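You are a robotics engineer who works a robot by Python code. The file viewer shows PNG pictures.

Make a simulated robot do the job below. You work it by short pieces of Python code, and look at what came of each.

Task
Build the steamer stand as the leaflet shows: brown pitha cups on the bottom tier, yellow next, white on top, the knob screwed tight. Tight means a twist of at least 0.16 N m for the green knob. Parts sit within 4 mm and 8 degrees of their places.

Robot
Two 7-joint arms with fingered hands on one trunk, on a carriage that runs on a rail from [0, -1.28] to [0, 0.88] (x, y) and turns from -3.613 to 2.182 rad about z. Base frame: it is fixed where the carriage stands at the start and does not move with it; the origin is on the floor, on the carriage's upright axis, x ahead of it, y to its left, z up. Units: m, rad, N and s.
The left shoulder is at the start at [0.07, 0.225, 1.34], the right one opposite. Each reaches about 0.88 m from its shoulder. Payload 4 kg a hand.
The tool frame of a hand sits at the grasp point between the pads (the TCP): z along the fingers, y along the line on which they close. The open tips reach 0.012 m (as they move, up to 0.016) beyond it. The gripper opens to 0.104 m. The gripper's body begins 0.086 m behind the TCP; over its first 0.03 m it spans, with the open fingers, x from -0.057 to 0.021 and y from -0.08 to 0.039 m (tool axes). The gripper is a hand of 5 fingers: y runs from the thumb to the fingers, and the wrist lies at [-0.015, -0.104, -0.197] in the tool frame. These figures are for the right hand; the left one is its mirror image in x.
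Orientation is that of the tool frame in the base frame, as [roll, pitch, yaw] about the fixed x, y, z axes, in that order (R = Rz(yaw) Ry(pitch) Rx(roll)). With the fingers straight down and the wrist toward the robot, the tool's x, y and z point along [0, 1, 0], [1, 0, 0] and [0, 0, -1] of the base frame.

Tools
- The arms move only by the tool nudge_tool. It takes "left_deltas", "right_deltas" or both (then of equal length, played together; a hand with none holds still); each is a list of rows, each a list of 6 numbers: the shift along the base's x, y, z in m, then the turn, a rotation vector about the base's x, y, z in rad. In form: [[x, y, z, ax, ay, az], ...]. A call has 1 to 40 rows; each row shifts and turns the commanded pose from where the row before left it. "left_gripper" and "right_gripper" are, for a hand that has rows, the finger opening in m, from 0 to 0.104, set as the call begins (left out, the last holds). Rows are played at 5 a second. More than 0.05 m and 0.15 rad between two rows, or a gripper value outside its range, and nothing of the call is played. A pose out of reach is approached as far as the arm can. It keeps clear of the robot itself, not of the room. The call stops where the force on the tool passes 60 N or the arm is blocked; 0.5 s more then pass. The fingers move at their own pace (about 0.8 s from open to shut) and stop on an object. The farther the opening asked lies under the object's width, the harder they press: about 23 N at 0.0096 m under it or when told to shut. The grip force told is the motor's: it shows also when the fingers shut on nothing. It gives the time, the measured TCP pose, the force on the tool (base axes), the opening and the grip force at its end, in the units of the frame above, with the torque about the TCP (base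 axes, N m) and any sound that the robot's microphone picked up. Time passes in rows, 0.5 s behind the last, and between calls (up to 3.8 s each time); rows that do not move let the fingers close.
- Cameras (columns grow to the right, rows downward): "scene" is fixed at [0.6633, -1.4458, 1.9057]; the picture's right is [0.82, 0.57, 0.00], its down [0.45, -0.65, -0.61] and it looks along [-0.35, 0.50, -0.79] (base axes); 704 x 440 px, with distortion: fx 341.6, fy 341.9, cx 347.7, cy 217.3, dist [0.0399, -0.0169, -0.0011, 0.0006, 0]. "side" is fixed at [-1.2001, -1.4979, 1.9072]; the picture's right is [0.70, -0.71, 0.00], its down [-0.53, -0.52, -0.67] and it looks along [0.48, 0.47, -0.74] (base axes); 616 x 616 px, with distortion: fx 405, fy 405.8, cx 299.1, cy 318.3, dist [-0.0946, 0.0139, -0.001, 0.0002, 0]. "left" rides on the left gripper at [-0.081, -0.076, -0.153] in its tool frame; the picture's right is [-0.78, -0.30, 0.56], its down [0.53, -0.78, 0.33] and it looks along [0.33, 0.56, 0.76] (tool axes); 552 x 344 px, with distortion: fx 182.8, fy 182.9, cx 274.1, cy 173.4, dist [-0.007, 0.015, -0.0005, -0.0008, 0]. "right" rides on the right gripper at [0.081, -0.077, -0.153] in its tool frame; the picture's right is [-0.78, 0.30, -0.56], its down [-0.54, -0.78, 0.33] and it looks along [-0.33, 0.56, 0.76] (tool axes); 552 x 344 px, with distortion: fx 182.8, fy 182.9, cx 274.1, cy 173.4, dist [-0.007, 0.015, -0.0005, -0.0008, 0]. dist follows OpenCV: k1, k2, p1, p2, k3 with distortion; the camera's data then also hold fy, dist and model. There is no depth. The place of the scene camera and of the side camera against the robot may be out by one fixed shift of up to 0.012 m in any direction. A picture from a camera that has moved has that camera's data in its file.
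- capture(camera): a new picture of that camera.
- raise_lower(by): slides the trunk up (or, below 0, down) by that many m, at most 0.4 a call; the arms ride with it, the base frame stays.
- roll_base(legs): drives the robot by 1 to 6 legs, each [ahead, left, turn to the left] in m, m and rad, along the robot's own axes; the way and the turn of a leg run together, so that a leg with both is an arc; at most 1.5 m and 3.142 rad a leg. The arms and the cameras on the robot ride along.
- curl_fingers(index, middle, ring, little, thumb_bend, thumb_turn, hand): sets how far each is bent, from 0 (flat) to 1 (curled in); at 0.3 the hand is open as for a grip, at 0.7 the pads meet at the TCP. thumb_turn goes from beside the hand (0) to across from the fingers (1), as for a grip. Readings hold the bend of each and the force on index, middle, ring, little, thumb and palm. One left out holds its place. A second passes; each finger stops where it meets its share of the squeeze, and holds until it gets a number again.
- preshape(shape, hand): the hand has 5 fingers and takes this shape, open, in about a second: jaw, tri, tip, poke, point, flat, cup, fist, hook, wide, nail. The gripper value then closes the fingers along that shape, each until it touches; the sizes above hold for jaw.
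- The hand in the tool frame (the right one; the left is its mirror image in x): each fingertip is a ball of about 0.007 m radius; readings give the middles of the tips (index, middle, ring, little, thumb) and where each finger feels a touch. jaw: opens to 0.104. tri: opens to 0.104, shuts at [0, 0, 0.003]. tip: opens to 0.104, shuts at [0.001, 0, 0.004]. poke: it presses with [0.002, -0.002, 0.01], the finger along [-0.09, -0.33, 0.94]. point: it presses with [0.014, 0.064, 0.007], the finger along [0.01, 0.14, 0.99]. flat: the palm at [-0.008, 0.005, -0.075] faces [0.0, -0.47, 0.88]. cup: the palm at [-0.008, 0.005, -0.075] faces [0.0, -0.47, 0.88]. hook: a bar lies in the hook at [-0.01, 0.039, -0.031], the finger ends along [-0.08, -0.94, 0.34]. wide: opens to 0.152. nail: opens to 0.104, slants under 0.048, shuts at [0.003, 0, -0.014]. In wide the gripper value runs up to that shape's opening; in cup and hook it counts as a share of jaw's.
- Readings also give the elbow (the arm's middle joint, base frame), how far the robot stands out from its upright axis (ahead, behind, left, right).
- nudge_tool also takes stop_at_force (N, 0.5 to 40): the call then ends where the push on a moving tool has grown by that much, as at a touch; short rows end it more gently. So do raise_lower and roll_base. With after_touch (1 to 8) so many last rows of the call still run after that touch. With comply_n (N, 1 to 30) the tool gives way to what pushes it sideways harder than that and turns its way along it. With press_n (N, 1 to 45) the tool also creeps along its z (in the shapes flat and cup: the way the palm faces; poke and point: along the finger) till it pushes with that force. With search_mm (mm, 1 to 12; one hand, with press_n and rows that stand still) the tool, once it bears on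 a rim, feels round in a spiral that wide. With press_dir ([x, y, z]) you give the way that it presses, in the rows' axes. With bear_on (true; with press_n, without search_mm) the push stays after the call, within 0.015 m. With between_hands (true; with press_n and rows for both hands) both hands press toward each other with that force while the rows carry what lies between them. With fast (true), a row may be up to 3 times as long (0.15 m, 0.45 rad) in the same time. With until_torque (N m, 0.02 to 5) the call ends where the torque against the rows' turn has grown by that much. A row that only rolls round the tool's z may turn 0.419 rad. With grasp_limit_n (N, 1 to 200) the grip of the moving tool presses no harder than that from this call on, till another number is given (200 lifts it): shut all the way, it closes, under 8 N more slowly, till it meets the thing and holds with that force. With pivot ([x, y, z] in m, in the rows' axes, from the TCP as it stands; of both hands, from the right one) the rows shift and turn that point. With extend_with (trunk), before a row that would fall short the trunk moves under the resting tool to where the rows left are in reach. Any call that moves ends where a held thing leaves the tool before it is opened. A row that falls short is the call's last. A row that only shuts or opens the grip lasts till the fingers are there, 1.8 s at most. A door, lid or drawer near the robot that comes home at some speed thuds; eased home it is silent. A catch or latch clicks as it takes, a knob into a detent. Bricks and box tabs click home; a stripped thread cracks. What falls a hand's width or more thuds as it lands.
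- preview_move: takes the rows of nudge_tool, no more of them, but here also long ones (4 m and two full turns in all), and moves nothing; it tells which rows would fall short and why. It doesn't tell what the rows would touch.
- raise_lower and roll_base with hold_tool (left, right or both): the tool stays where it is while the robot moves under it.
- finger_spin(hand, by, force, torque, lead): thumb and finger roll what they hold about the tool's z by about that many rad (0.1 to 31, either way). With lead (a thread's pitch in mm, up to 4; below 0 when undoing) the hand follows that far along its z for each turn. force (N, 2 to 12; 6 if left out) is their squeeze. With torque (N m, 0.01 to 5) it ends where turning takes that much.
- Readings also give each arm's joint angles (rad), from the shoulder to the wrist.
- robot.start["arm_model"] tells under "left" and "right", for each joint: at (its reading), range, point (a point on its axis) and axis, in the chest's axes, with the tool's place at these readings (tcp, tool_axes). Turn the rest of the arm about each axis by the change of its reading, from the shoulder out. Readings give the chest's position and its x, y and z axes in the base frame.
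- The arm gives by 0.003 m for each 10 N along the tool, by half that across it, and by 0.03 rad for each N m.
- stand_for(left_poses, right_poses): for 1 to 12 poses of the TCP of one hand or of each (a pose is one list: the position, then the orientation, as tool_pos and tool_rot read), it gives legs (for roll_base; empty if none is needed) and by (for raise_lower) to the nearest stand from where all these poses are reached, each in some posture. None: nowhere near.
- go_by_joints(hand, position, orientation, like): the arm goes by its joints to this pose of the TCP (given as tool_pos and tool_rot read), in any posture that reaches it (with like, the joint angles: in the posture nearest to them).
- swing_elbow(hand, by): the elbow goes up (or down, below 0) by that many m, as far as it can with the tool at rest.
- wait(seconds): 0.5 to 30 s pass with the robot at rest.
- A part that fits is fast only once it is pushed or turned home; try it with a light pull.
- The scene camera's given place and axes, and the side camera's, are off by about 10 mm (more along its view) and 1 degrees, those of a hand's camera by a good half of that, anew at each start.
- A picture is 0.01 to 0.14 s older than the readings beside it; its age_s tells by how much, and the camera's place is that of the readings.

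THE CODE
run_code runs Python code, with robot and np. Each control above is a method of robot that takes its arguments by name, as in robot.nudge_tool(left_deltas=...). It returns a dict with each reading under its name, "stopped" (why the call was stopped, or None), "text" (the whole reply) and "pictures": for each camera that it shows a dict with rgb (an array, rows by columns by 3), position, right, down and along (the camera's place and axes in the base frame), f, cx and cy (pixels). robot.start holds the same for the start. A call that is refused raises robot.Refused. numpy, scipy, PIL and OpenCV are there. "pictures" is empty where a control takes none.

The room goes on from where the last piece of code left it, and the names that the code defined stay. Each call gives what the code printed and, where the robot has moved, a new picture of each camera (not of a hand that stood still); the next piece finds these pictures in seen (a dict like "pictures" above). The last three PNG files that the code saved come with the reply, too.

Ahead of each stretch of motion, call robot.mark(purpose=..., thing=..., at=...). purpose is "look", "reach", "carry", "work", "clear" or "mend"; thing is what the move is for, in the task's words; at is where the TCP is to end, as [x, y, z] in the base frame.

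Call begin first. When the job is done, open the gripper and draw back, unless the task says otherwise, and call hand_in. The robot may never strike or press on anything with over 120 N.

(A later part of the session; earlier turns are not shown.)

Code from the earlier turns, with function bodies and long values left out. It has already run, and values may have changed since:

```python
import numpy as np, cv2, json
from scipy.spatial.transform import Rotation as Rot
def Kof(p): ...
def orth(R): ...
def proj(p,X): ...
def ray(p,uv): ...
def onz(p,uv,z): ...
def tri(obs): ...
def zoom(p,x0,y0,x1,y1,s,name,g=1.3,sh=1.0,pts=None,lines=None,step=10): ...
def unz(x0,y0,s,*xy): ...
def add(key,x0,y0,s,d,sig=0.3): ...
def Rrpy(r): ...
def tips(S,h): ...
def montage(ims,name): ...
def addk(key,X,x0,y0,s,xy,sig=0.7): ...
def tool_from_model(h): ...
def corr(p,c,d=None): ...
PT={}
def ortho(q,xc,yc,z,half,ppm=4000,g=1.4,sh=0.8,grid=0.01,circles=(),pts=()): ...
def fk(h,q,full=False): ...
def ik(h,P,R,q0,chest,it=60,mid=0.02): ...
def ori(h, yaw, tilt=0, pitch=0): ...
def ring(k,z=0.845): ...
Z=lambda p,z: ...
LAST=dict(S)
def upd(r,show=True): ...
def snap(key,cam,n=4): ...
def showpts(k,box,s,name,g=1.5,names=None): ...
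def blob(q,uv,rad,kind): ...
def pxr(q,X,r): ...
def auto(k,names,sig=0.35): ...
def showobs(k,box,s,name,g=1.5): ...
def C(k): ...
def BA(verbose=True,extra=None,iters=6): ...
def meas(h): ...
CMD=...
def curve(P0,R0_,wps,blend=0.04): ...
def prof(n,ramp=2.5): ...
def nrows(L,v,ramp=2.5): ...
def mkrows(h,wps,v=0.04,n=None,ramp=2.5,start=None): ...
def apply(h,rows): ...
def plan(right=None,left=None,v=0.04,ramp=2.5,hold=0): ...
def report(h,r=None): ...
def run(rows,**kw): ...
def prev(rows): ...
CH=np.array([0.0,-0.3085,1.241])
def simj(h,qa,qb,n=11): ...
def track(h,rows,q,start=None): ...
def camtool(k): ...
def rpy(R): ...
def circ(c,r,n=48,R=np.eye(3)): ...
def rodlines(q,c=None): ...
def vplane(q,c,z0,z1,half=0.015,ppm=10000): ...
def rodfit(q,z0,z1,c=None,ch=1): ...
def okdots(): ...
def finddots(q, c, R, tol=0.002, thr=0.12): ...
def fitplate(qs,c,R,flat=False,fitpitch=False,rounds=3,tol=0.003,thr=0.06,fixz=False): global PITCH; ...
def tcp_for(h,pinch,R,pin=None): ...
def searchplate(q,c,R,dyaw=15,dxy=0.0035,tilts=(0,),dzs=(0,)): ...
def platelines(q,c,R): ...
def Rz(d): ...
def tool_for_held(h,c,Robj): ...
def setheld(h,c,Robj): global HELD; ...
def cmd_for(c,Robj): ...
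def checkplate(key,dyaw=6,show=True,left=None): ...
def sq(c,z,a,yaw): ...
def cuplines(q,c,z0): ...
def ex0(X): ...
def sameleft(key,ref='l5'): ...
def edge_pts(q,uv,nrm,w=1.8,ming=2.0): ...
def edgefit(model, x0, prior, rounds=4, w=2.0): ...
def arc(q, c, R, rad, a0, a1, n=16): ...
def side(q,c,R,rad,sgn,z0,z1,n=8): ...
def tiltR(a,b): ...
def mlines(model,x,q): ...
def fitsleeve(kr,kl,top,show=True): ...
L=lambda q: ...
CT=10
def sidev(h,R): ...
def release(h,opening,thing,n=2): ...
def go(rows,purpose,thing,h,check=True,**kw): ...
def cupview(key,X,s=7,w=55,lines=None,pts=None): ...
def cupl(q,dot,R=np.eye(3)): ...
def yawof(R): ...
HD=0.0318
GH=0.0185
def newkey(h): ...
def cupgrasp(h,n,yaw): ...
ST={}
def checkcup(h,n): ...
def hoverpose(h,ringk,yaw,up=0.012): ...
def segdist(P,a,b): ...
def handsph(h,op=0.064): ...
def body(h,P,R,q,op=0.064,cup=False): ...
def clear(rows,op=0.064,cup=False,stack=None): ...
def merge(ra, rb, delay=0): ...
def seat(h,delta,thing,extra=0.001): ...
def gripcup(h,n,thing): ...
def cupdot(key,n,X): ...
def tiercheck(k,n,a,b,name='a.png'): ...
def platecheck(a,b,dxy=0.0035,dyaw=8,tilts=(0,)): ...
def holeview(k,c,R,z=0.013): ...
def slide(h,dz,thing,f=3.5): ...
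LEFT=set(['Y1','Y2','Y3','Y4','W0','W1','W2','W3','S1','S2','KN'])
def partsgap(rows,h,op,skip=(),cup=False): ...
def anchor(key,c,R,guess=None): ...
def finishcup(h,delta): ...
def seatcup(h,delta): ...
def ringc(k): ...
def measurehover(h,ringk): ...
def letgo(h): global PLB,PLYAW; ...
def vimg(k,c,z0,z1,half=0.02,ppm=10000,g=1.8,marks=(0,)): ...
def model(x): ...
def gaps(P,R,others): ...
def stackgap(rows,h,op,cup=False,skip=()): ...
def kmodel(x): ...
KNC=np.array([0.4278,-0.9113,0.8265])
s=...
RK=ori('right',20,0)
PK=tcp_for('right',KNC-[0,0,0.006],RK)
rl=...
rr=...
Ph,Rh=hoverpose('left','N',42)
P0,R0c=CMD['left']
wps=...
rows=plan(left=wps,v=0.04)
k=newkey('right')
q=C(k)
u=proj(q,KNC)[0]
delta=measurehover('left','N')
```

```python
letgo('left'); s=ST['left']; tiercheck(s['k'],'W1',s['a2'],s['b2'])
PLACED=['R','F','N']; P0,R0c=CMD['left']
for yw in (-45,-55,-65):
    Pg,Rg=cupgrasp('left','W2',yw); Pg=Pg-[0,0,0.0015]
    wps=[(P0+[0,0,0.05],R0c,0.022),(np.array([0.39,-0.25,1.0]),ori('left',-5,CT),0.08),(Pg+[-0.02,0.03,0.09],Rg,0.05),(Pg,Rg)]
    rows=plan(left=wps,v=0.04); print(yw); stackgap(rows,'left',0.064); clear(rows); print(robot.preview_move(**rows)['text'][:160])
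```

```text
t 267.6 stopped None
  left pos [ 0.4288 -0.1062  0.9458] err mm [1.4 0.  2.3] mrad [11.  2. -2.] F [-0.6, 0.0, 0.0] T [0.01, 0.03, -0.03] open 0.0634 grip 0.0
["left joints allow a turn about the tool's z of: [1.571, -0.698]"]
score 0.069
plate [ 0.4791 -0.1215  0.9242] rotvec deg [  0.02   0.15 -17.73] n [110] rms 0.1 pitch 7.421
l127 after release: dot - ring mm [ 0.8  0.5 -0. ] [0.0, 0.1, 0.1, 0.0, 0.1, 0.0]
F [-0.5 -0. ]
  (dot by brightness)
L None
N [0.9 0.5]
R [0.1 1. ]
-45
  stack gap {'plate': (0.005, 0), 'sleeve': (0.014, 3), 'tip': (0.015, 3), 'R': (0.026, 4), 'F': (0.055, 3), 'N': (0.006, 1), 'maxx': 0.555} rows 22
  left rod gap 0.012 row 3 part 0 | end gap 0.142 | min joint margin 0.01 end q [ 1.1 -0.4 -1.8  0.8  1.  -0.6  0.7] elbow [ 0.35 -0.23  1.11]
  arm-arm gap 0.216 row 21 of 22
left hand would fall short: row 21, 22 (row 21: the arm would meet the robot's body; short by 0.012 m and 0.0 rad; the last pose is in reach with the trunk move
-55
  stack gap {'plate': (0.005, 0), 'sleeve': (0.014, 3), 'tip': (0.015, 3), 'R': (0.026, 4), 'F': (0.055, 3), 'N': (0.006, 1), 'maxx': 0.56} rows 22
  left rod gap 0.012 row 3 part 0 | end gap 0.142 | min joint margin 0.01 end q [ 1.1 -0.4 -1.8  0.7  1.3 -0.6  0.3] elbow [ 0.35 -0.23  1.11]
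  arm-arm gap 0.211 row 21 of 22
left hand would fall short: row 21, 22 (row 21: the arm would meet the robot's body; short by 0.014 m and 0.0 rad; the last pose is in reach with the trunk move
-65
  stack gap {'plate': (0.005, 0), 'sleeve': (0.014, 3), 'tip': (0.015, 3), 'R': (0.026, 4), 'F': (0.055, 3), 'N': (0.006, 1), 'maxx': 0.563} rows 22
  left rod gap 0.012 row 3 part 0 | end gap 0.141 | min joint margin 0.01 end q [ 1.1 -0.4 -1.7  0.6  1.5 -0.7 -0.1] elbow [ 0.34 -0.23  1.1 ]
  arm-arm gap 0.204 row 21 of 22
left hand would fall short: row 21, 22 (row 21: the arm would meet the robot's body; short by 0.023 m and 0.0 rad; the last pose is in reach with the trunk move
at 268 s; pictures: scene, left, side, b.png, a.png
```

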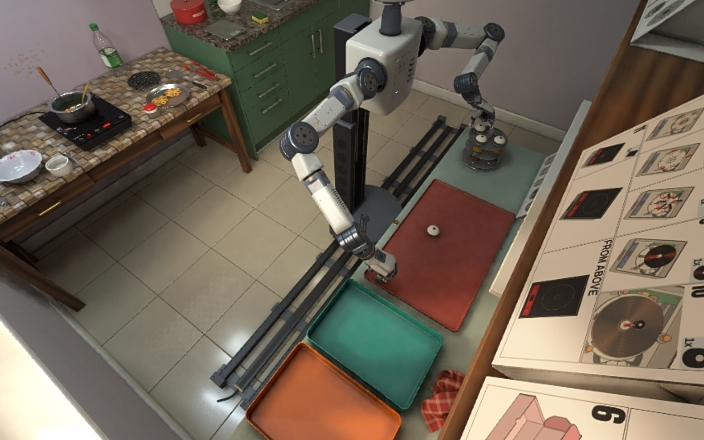

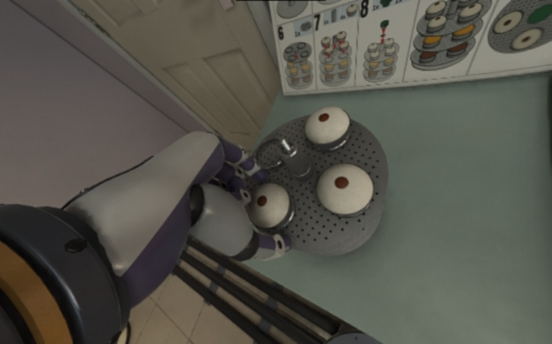

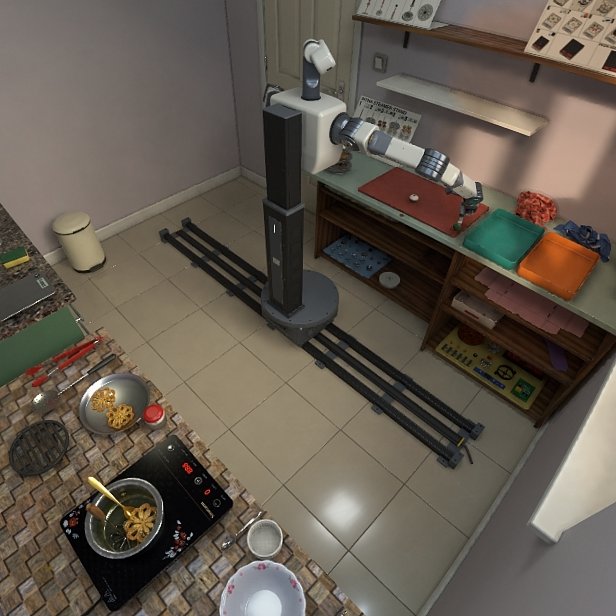

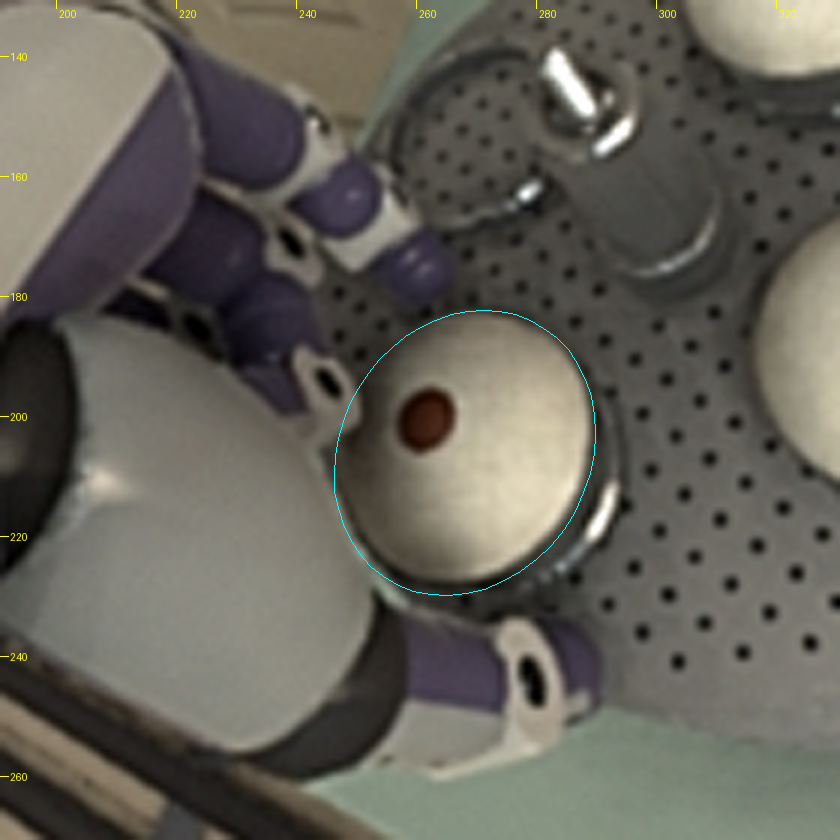

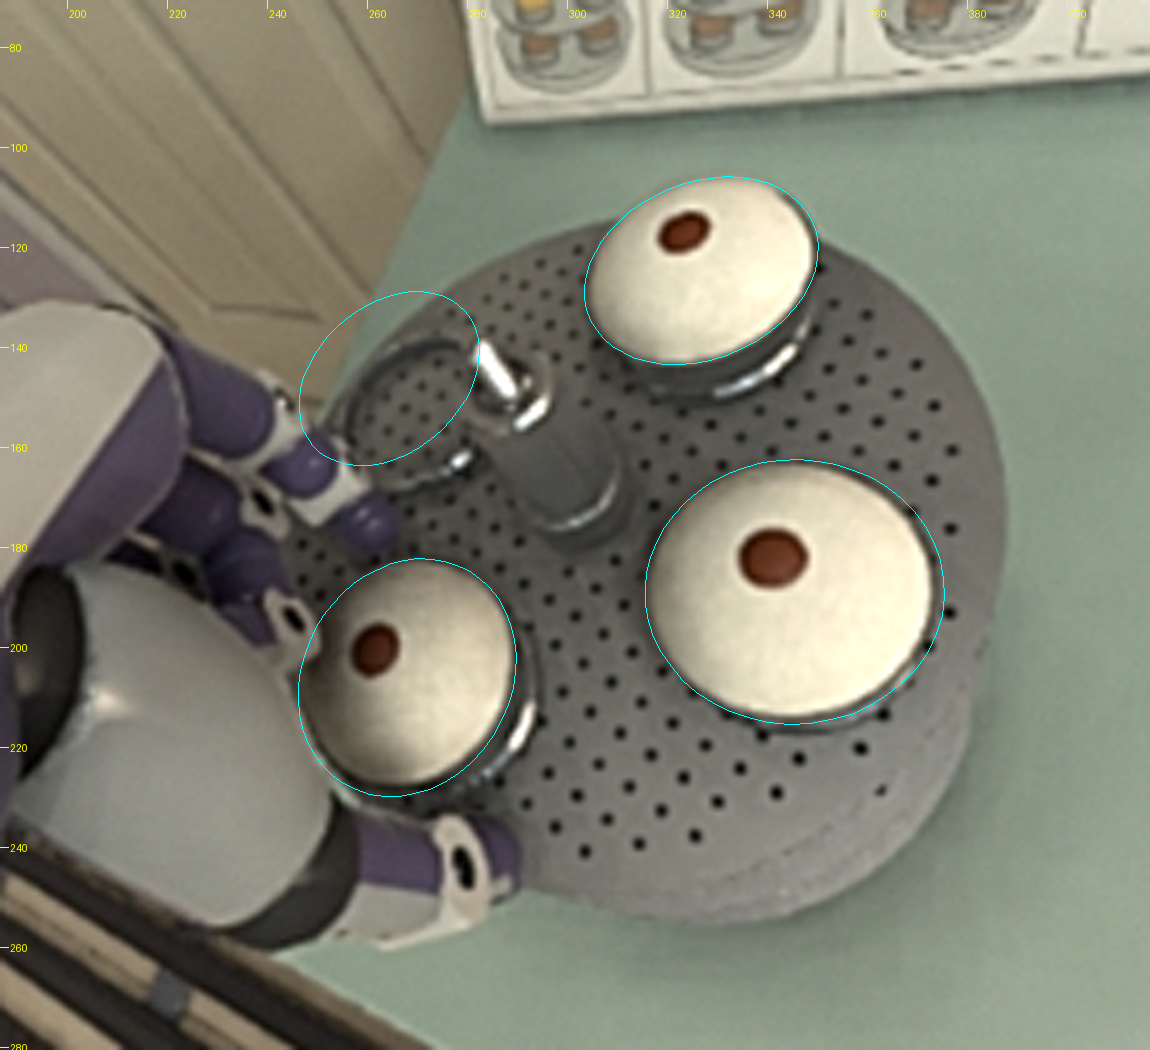

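```python
def prev(h,wps,v=0.04):
    rows=plan(**{h:wps},v=v); t=robot.preview_move(**rows)['text']; return rows,t.split('\n')[0][:330]
for yw,tl in [(-35,10),(-25,10),(-45,18),(-35,18),(-25,18),(-35,24)]:
    Rg=ori('left',yw,tl); Pg=tcp_for('left',PT['W2']-[0,0,GH+0.0015],Rg)
    print(yw,tl,prev('left',[(P0+[0,0,0.05],R0c,0.022),(np.array([0.39,-0.25,1.0]),ori('left',-5,CT),0.08),(Pg+[-0.02,0.03,0.09],Rg,0.05),(Pg,Rg)])[1])
for yw in (-90,-80,-70,-60):
    Rg=ori('left',yw,0); Pg=np.array([0.3464,-0.657,0.79])
    print('washer',yw,prev('left',[(P0+[0,0,0.05],R0c,0.022),(np.array([0.39,-0.25,1.0]),ori('left',-25,CT),0.08),(Pg+[0,0.02,0.09],Rg,0.05),(Pg,Rg)])[1])
```

```text
-35 10 left hand would fall short: row 21, 22 (row 21: the arm would meet the robot's body; short by 0.023 m and 0.0 rad; the last pose is in reach with the trunk moved by -0.1 m; with extend_with the robot looks for a place from which the rows are in reach)
-25 10 left hand would fall short: row 20, 21, 22 (row 20: the arm would meet the robot's body; short by 0.01 m and 0.0 rad; the last pose is in reach with the trunk moved by -0.15 m; with extend_with the robot looks for a place from which the rows are in reach)
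-45 18 left hand would fall short: row 22 (row 22: the arm would meet the robot's body; short by 0.008 m and 0.0 rad; the last pose is in reach with the trunk moved by -0.05 m; with extend_with the robot looks for a place from which the rows are in reach)
-35 18 left hand would fall short: row 22 (row 22: the arm would meet the robot's body; short by 0.006 m and 0.0 rad; the last pose is in reach with the trunk moved by -0.05 m; with extend_with the robot looks for a place from which the rows are in reach)
-25 18 left hand would fall short: row 22 (row 22: the arm would meet the robot's body; short by 0.008 m and 0.0 rad; the last pose is in reach with the trunk moved by -0.05 m; with extend_with the robot looks for a place from which the rows are in reach)
-35 24 every row is in reach
washer -90 left hand would fall short: row 22, 23, 24, 25 (row 22: the arm would meet the robot's body; short by 0.006 m and 0.017 rad; no clear posture reaches the last pose from here; it does with the tool turned by [-0.367, -0.367, 0.0] rad about the base axes; with extend_with the robot looks for a place from which the rows are in reac
washer -80 left hand would fall short: row 22, 23, 24, 25 (row 22: the arm would meet the robot's body; short by 0.004 m and 0.0 rad; no clear posture reaches the last pose from here; it does with the tool turned by [-0.262, -0.052, 0.0] rad about the base axes; with extend_with the robot looks for a place from which the rows are in reach)
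washer -70 left hand would fall short: row 22, 23, 24, 25 (row 22: the arm would meet the robot's body; short by 0.012 m and 0.017 rad; no clear posture reaches the last pose from here; it does with the tool turned by [-0.489, -0.175, 0.0] rad about the base axes; with extend_with the robot looks for a place from which the rows are in reac
washer -60 left hand would fall short: row 22, 23, 24, 25 (row 22: the arm would meet the robot's body; short by 0.024 m and 0.017 rad; no clear posture reaches the last pose from here; it does with the tool turned by [-0.454, -0.262, 0.0] rad about the base axes; with extend_with the robot looks for a place from which the rows are in reac
at 268 s; pictures: scene, side
```

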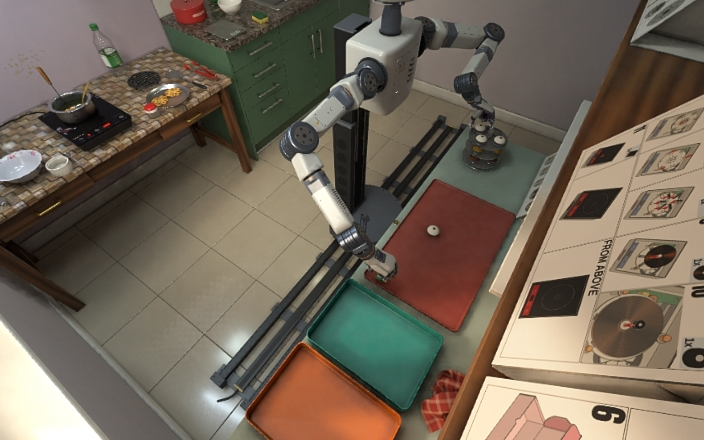

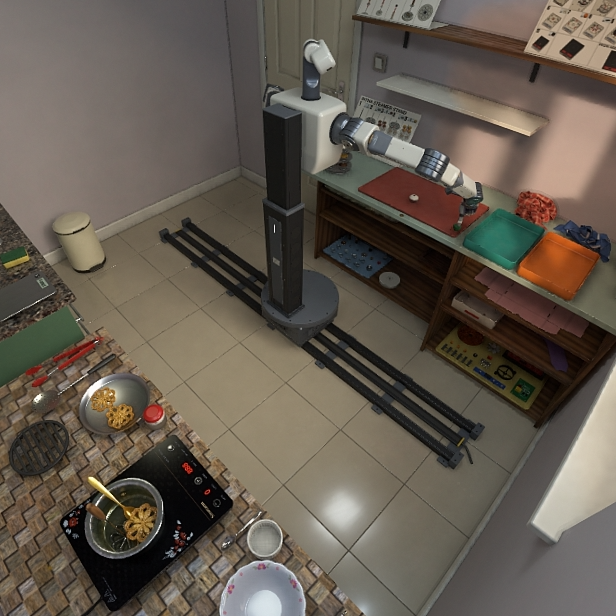

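```python
Pr,Rr=CMD['right']; q0=np.array(LAST['right_joint angles'])
for yw in (90,80,70,-70,-90):
    Rg=ori('right',yw,0); Pg=np.array([0.3464,-0.657,0.79])
    rows,t=prev('right',[(Pr+[-0.01,0.05,0.04],Rr,0.04),(Pg+[0,-0.02,0.08],Rg,0.05),(Pg,Rg)]); print('washer',yw,t); clear(rows,0.034)
for yw,tl in [(-35,24),(-35,27),(-30,27),(-40,27)]:
    Rg=ori('left',yw,tl); Pg=tcp_for('left',PT['W2']-[0,0,GH+0.0015],Rg)
    for ex in (0,0.005):
        print(yw,tl,ex,prev('left',[(P0+[0,0,0.05],R0c,0.022),(np.array([0.39,-0.25,1.0]),ori('left',-5,CT),0.08),(Pg+[-0.02,0.03,0.09],Rg,0.05),(Pg+[0,-ex,-ex],Rg)])[1][:120])
    A=handsph('left',0.064); W=Pg+A[:,:3]@Rg.T; o=W[9:]; print('  lowest other finger',(o[:,2]-A[9:,3]).min().round(3),'gap to cup',(np.hypot(np.maximum(np.hypot(*(o[:,:2]-PT['W2'][:2]).T)-0.0245,0),np.maximum(o[:,2]-0.828,0))-A[9:,3]).min().round(3))
    Rg=ori('left',-17,tl); Pg=tcp_for('left',ringc('L')+[0,0,HD-GH],Rg); print('  at L',ik('left',Pg,Rg,np.array(LAST['left_joint angles']),CH)[0].round(2))
cupview('l127',ringc('N')+[0,0,HD]).save('a.png')
print(LAST['left_fingertips'],LAST['right_fingertips'])
```

```text
washer 90 every row is in reach
  right rod gap 0.499 row 15 part 3 | end gap 0.499 | min joint margin 0.43 end q [ 0.6  1.4 -1.2  1.8  2.  -0.8 -1.6] elbow [ 0.12 -0.86  1.17]
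  arm-arm gap 0.446 row 12 of 16
washer 80 every row is in reach
  right rod gap 0.497 row 13 part 3 | end gap 0.497 | min joint margin 0.43 end q [ 0.5  1.4 -1.3  1.8  2.1 -0.7 -1.5] elbow [ 0.11 -0.87  1.18]
  arm-arm gap 0.446 row 10 of 14
washer 70 every row is in reach
  right rod gap 0.496 row 12 part 3 | end gap 0.496 | min joint margin 0.43 end q [ 0.5  1.5 -1.3  1.9  2.  -0.5 -1.4] elbow [ 0.1  -0.87  1.19]
  arm-arm gap 0.447 row 9 of 13
washer -70 every row is in reach
  right rod gap 0.405 row 17 part 23 | end gap 0.405 | min joint margin 0.15 end q [ 0.6  1.1 -1.4  2.2  0.3 -1.7  2.4] elbow [ 0.16 -0.83  1.1 ]
  arm-arm gap 0.318 row 15 of 18
washer -90 every row is in reach
  right rod gap 0.394 row 20 part 21 | end gap 0.394 | min joint margin 0.06 end q [ 0.6  1.  -1.3  2.1  0.5 -1.9  2.7] elbow [ 0.18 -0.82  1.09]
  arm-arm gap 0.3 row 18 of 21
-35 24 0 every row is in reach
-35 24 0.005 left hand would fall short: row 22 (row 22: the arm would meet the robot's body; short by 0.003 m and 0.0 rad; the last 
  lowest other finger 0.829 gap to cup 0.006
  at L [ 1.17  1.28 -1.5   1.98  1.43 -0.58  0.51]
-35 27 0 every row is in reach
-35 27 0.005 every row is in reach
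  lowest other finger 0.827 gap to cup 0.006
  at L [ 1.16  1.29 -1.49  1.95  1.54 -0.55  0.42]
-30 27 0 every row is in reach
-30 27 0.005 every row is in reach
  lowest other finger 0.827 gap to cup 0.006
  at L [ 1.16  1.29 -1.49  1.95  1.54 -0.55  0.42]
-40 27 0 every row is in reach
-40 27 0.005 left hand would fall short: row 22 (row 22: the arm would meet the robot's body; short by 0.004 m and 0.0 rad; the last 
  lowest other finger 0.827 gap to cup 0.006
  at L [ 1.16  1.29 -1.49  1.95  1.54 -0.55  0.42]
[[-0.0003, 0.0383, 0.0045], [0.0092, -0.0046, -0.0471], [0.0245, -0.0063, -0.0557], [0.0374, -0.0086, -0.0625], [0.0, -0.0397, 0.0028]] [[-0.0006, 0.0378, 0.0035], [-0.0091, -0.004, -0.0482], [-0.0255, -0.0077, -0.0563], [-0.037, -0.0082, -0.062], [0.0003, -0.0391, 0.0027]]
at 268 s; pictures: scene, side, a.png
```

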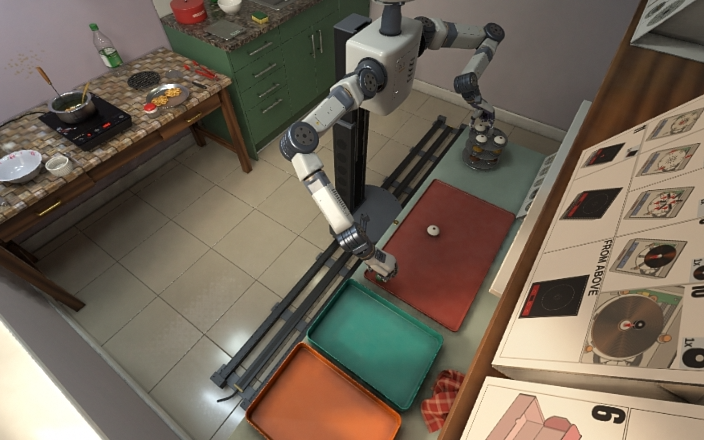

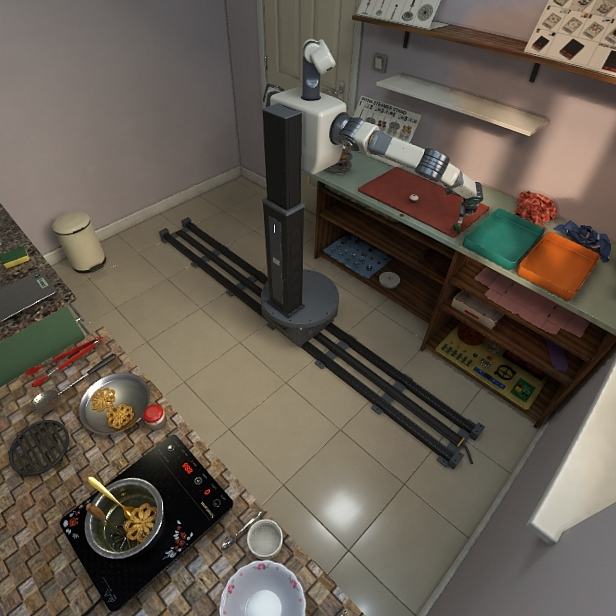

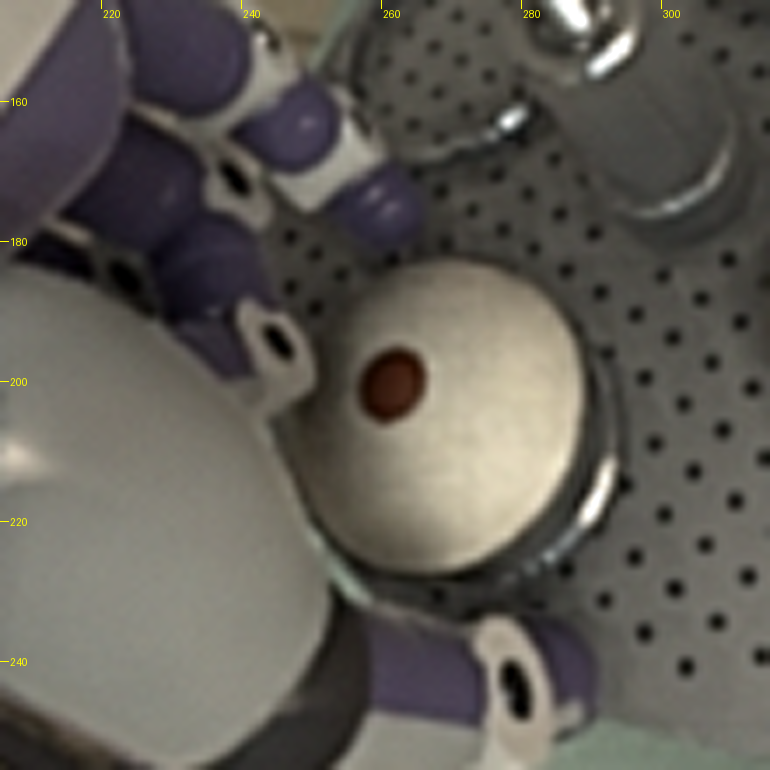

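```python
CT=26
Pg,Rg=cupgrasp('left','W2',-32); Pg=Pg-[0,0,0.0015]
wps=[(P0+[0,0,0.05],R0c,0.022),(np.array([0.39,-0.25,1.0]),ori('left',5,15),0.08),(Pg+[-0.015,0.025,0.09],Rg,0.05),(Pg,Rg)]
rows=plan(left=wps,v=0.04); stackgap(rows,'left',0.064); clear(rows)
r=go(rows,'reach','white cup','left',left_gripper=0.064)
gripcup('left','W2','white cup'); LEFT.discard('W2')
Ph,Rh=hoverpose('left','L',-17); P0,R0c=CMD['left']
wps=[(P0+[-0.02,0.04,0.13],R0c,0.06),(np.array([0.425,-0.28,1.02]),ori('left',-25,CT),0.08),(np.array([0.43,-0.09,1.02]),Rh,0.05),(Ph+[0,0.004,0.045],Rh,0.025),(Ph,Rh)]
rows=plan(left=wps,v=0.04); stackgap(rows,'left',0.045,cup=True); clear(rows,0.045,True); print(robot.preview_move(**rows)['text'][:100])
```

```text
stack gap {'plate': (0.005, 0), 'sleeve': (0.015, 3), 'tip': (0.016, 3), 'R': (0.026, 4), 'F': (0.056, 3), 'N': (0.006, 1), 'maxx': 0.557} rows 21
  left rod gap 0.014 row 3 part 1 | end gap 0.114 | min joint margin 0.01 end q [ 1.1 -0.3 -1.8  0.9  1.  -0.5  1.1] elbow [ 0.35 -0.2   1.09]
  arm-arm gap 0.239 row 20 of 21
t 272.8 stopped None
  left pos [ 0.4927 -0.626   0.8227] err mm [1.3 0.1 3.2] mrad [ 5. -5.  6.] F [-0.3, 0.3, -0.2] T [0.02, 0.01, 0.0] open 0.064 grip 0.1
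["left joints allow a turn about the tool's z of: [0.175, -0.175]"]
l128 cup vs expected mm [ 0.3 -1.2  0. ] in tool [ 0.0003 -0.0014  0.0047] [0.0, 0.1, 0.0, 0.0, 0.0, 0.0]
t 274.3 stopped None
  left pos [ 0.4927 -0.6262  0.8226] err mm [ 1.3 -0.1  3.1] mrad [ 5. -5.  8.] F [-0.5, 0.4, -1.0] T [-0.01, 0.0, 0.0] open 0.0367 grip 9.1
["left joints allow a turn about the tool's z of: [0.175, -0.175]"]
l129 cup vs expected mm [ 2.4 -2.3  0. ] in tool [0.0005 0.0009 0.0044] [11.9, 0.0, 0.0, 0.1, 12.0, 0.1]
  stack gap {'plate': (0.011, 21), 'sleeve': (0.017, 19), 'tip': (0.018, 17), 'R': (0.047, 15), 'F': (0.025, 21), 'N': (0.024, 21), 'maxx': 0.557} rows 22
  left rod gap 0.018 row 18 part 24 | end gap 0.021 | min joint margin 0.14 end q [ 1.2  1.3 -1.5  2.   1.5 -0.6  0.5] elbow [0.17 0.24 1.2 ]
  arm-arm gap 0.243 row 0 of 22
every row is in reach
left fingertips at the last pose, as now bent (base frame): [[0.518, -0.08, 0.
at 274 s; pictures: scene, left, side
```

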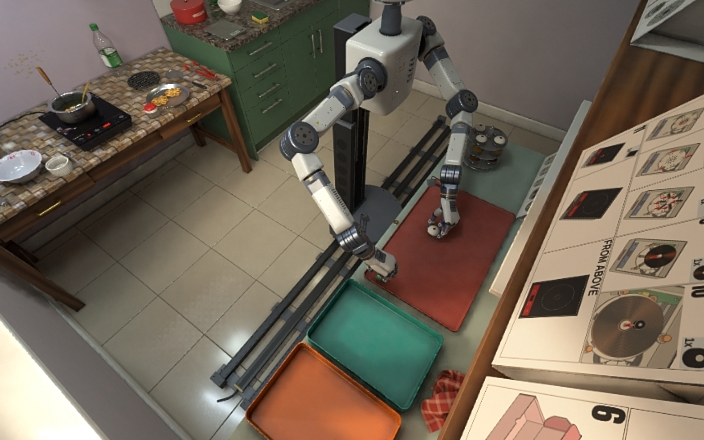

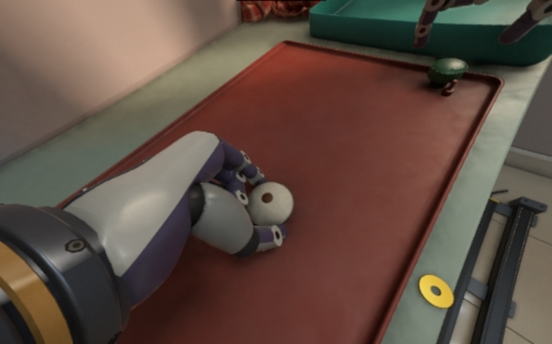

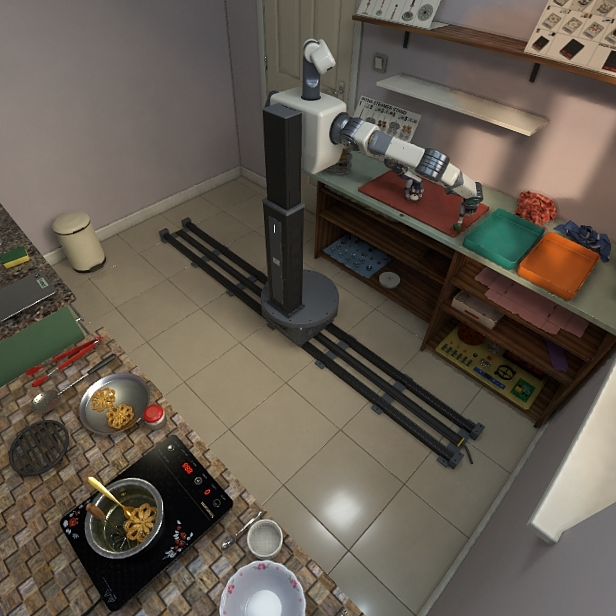

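```python
WA=np.array([0.3462,-0.6568,0.7985])
robot.mark(purpose='reach',thing='brass washer',at=[0.346,-0.657,0.825])
r=robot.preshape(shape='nail',hand='right'); upd(r); print(LAST['right_fingertips'],LAST['right_tool_pos'])
RW=ori('right',88,0); PW=np.r_[WA[:2],0.822]-RW@[0.003,0,0]-[0.002,-0.0007,0]
Pr,Rr=CMD['right']
rr=plan(right=[(Pr+[-0.012,0.05,0.035],ori('right',32,0),0.04),(PW+[0.005,-0.02,0.06],RW,0.04),(PW,RW)],v=0.035)
rows2=merge(rows,rr,delay=4); clear(rows2,0.045); print(len(rr['right_deltas']))
r=go(rows2,'carry','white cup','left',right_gripper=0.032)
print(LAST['right_fingertips'],LAST['right_joint angles'])
delta=measurehover('left','L')
```

```text
t 275.2 stopped None
[[0.0003, 0.0579, 0.0011], [-0.0091, -0.004, -0.0482], [-0.0255, -0.0077, -0.0563], [-0.037, -0.0082, -0.062], [-0.0001, -0.0586, 0.0025]] [0.4308, -0.9119, 0.8624]
  right rod gap 0.492 row 18 part 2 | end gap 0.492 | min joint margin 0.41 end q [ 0.6  1.4 -1.2  1.9  2.  -0.8 -1.5] elbow [ 0.11 -0.87  1.19]
  left rod gap 0.018 row 17 part 0 | end gap 0.045 | min joint margin 0.14 end q [ 1.2  1.3 -1.5  2.   1.5 -0.6  0.5] elbow [0.17 0.24 1.2 ]
  arm-arm gap 0.244 row 0 of 22
15
t 280.2 stopped None
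  right pos [ 0.3481 -0.6576  0.8202] err mm [ 0.9 -1.4 -1.8] mrad [-3. -1.  1.] F [-0.2, 0.1, -0.2] T [0.03, -0.02, 0.0] open 0.0317 grip 0.0
  left pos [ 0.4957 -0.0711  0.9568] err mm [1.8 0.7 1.5] mrad [11. -4.  4.] F [0.9, 0.8, -0.1] T [0.02, 0.0, -0.01] open 0.0374 grip 8.5
["left joints allow a turn about the tool's z of: [3.142, -2.618]", "right joints allow a turn about the tool's z of: [0.524, -2.443]"]
[[0.0025, 0.0234, -0.0134], [-0.0097, -0.0041, -0.0468], [-0.0252, -0.0069, -0.0544], [-0.0365, -0.0081, -0.0602], [0.0017, -0.0244, -0.0151]] [0.543, 1.436, -1.161, 1.847, 2.032, -0.843, -1.545]
score 0.06
plate [ 0.4802 -0.1247  0.9241] rotvec deg [  0.22   0.27 -17.85] n [103] rms 0.15 pitch 7.421
l130 moved in hand [-0.4 -0.1  0. ] delta [  0.5  -0.2 -13.8] [8.6, 0.1, 0.1, 0.0, 8.5, 0.0]
at 280 s; pictures: scene, right, left, side, a.png
```

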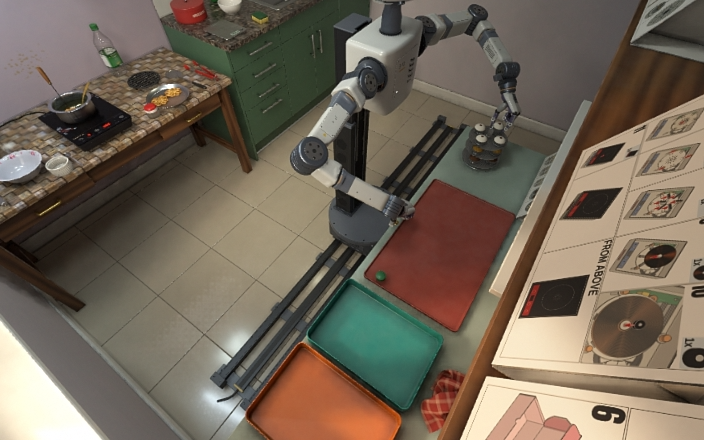

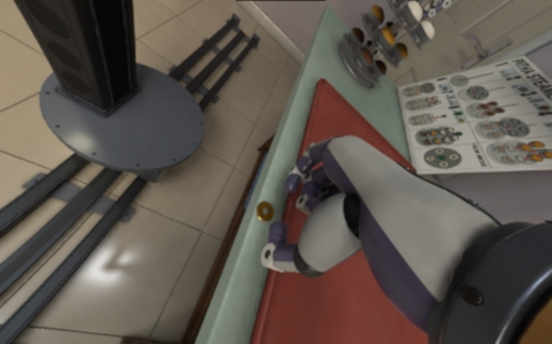

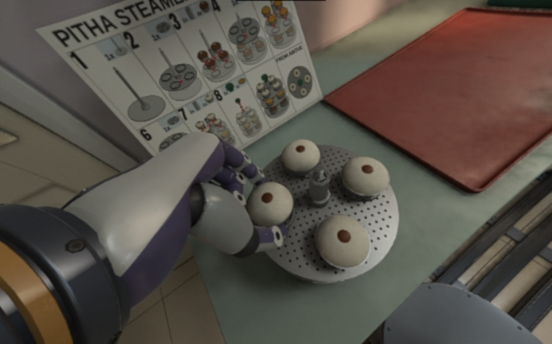

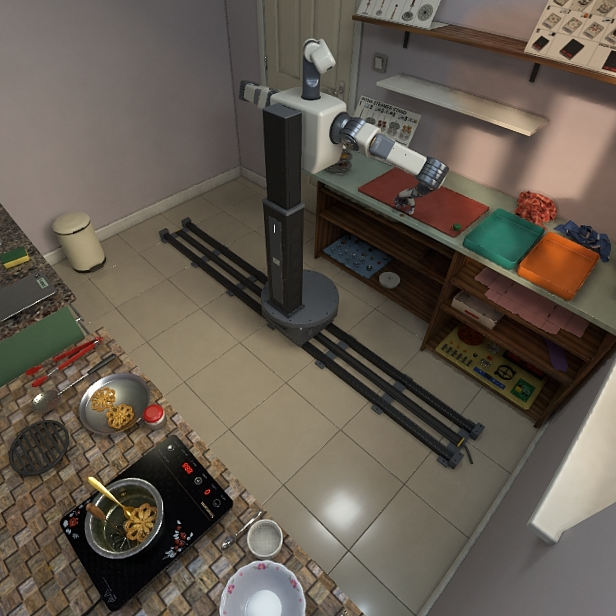

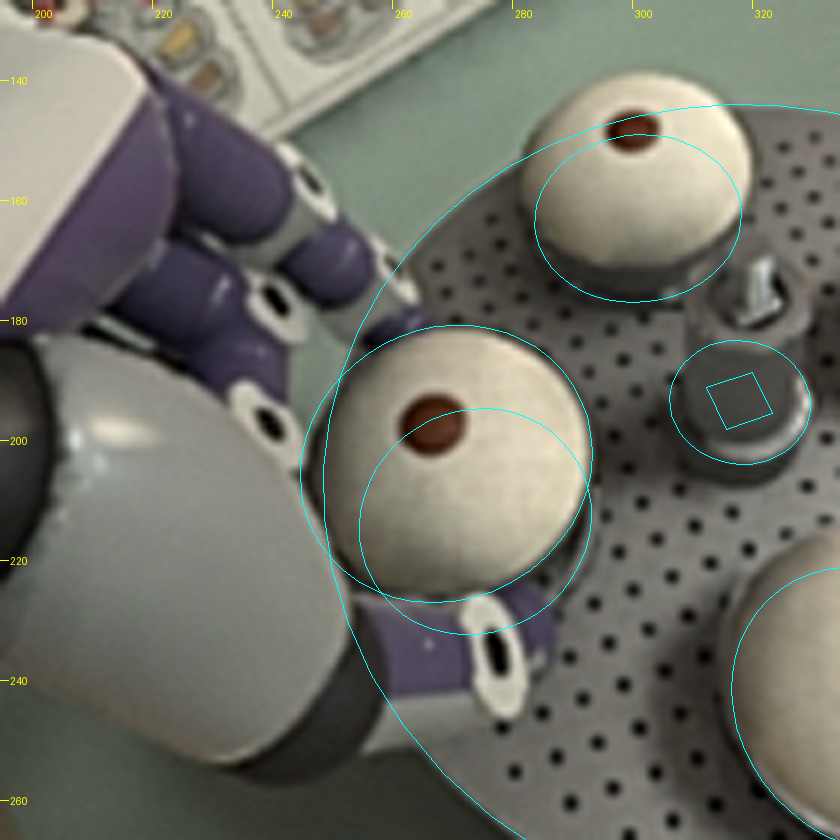

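```python
e=seatcup('left',delta)
if np.abs(e[:2]).max()<0.0017 and e[2]<0.0024:
    letgo('left'); s=ST['left']; tiercheck(s['k'],'W2',s['a2'],s['b2'])
```

```text
t 281.4 stopped None
  left pos [ 0.4964 -0.0715  0.9432] err mm [2.  0.5 1.9] mrad [11. -5.  5.] F [-0.7, -0.6, 0.4] T [0.03, 0.03, -0.01] open 0.0374 grip 8.8
["left joints allow a turn about the tool's z of: [0.0, -2.618]"]
score 0.064
plate [ 0.479  -0.1235  0.9259] rotvec deg [  0.14   0.33 -17.54] n [107] rms 0.17 pitch 7.421
l131 foot - ring mm [ 0.3 -0.1  0.7]
t 282.9 stopped None
  left pos [ 0.4963 -0.0712  0.9435] err mm [1.9 0.8 2.2] mrad [11. -5.  5.] F [-0.7, 0.5, 0.2] T [0.03, -0.02, -0.03] open 0.064 grip 0.2
["left joints allow a turn about the tool's z of: [0.0, -2.618]"]
score 0.062
plate [ 0.4789 -0.1236  0.9261] rotvec deg [  0.12   0.32 -17.31] n [104] rms 0.17 pitch 7.421
l132 after release: dot - ring mm [-0.1 -0.   0. ] [0.1, 0.1, 0.0, 0.1, 0.1, 0.0]
F [-0.2  0.3]
L [ 0.1 -0.1]
N [1.7 1.3]
R [1.4 1.3]
at 283 s; pictures: scene, left, side, b.png, a.png
```

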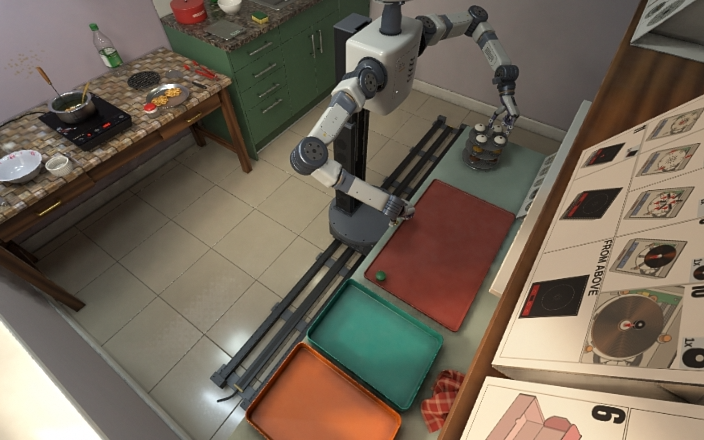

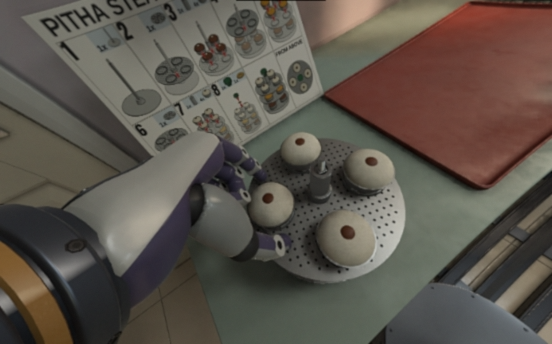

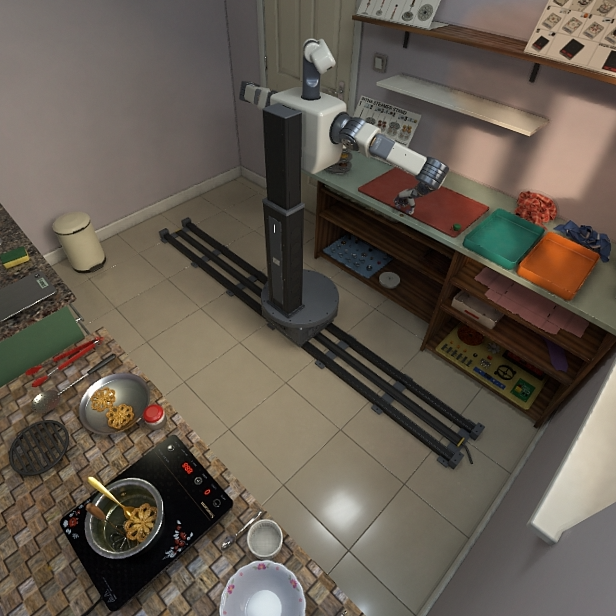

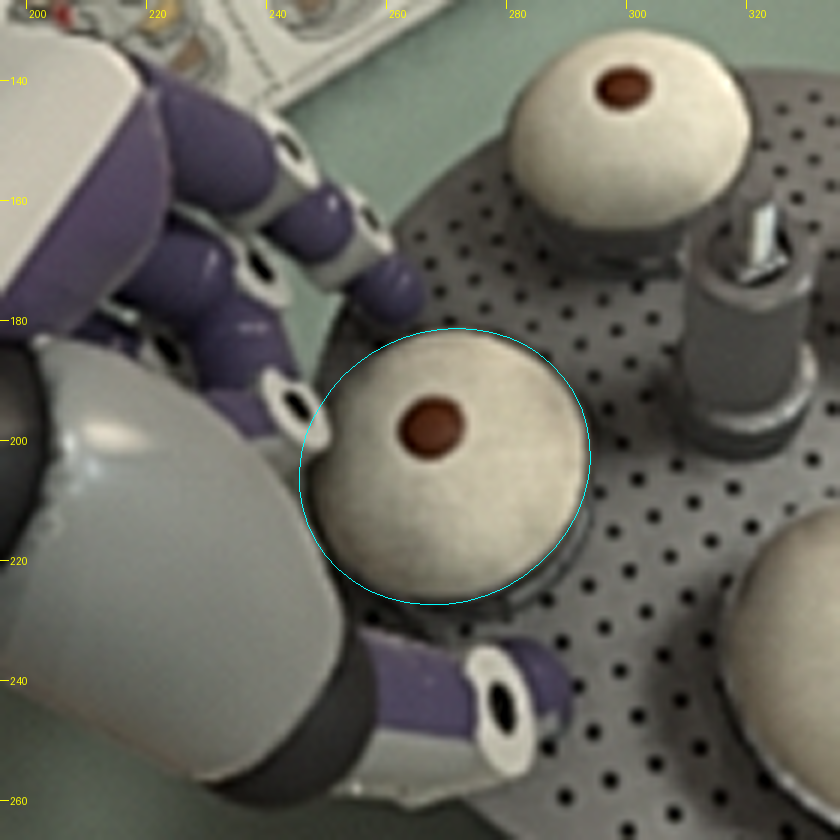

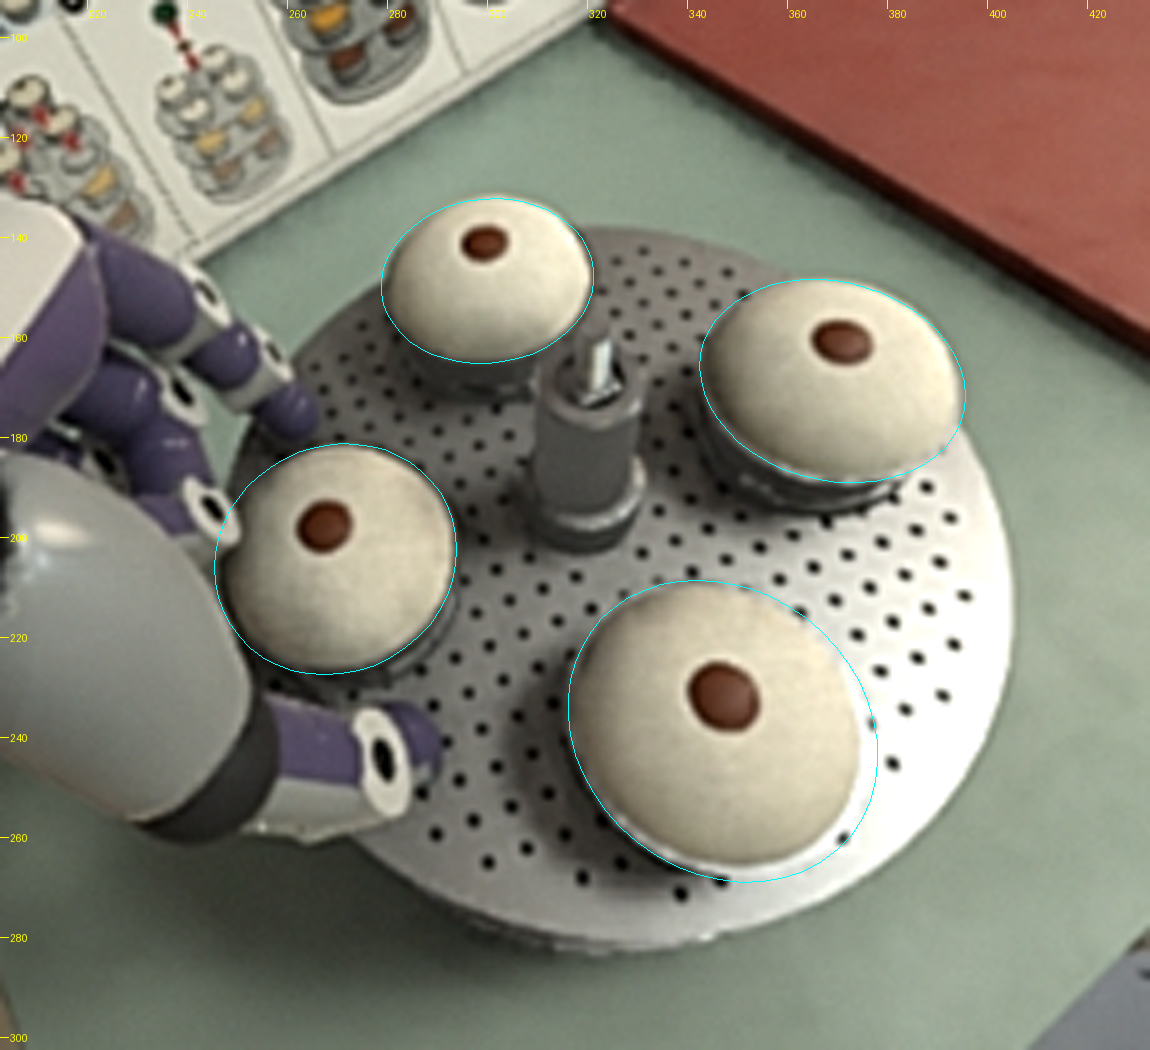

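```python
PLACED=['R','F','N','L']; CT=10
k=newkey('right'); snap(k,'right',6); q=C(k); p,R=camtool(k); print(k,p.round(4),meas('right')[0],np.degrees(Rot.from_matrix(R@RW.T).as_rotvec()).round(2))
ft=np.array(LAST['right_fingertips']); print(ft[[0,4]])
def ball(q,c,r):
    d=c-q['position']; d/=np.linalg.norm(d); a=np.cross(d,[0,0,1.]); a/=np.linalg.norm(a); return proj(q,circ(c,r,R=np.c_[a,np.cross(d,a),d]))
def wmodel(x): return [arc(q,np.r_[x[:2],WZ],np.eye(3),x[2],0,345,24),arc(q,np.r_[x[:2],WZ],np.eye(3),x[3],0,330,12)]
WZ=0.799
x,e,n=edgefit(wmodel,np.r_[WA[:2],0.011,0.0035],np.array([0.004,0.004,0.002,0.002]),rounds=5); print(x.round(4),e,n)
wc=np.r_[x[:2],WZ]
zoom(q,240,160,320,280,9,'a.png',g=1.8,lines=[proj(q,circ(wc,x[2])),proj(q,circ(wc,x[3]))]+[ball(q,p+R@ft[i],0.007) for i in (0,4)])
ims=[ortho(C(kk),0.3464,-0.657,WZ,0.02,10000,circles=[(x[0],x[1],x[2])]) for kk in [k,'r117','l122','l128']]; montage(ims,'b.png')
print('washer in tool',R.T@(wc-p))
```

```text
r133 [ 0.3487 -0.6573  0.8189] [ 0.348  -0.6576  0.8201] [-0.15  0.02  0.11]
[[ 0.0025  0.0234 -0.0134]
 [ 0.0017 -0.0244 -0.0151]]
[ 0.347  -0.6566  0.0106  0.0031] 0.06984310798318663 [22, 12]
washer in tool [0.00170523 0.00073125 0.01987535]
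at 283 s; pictures: a.png, b.png
```

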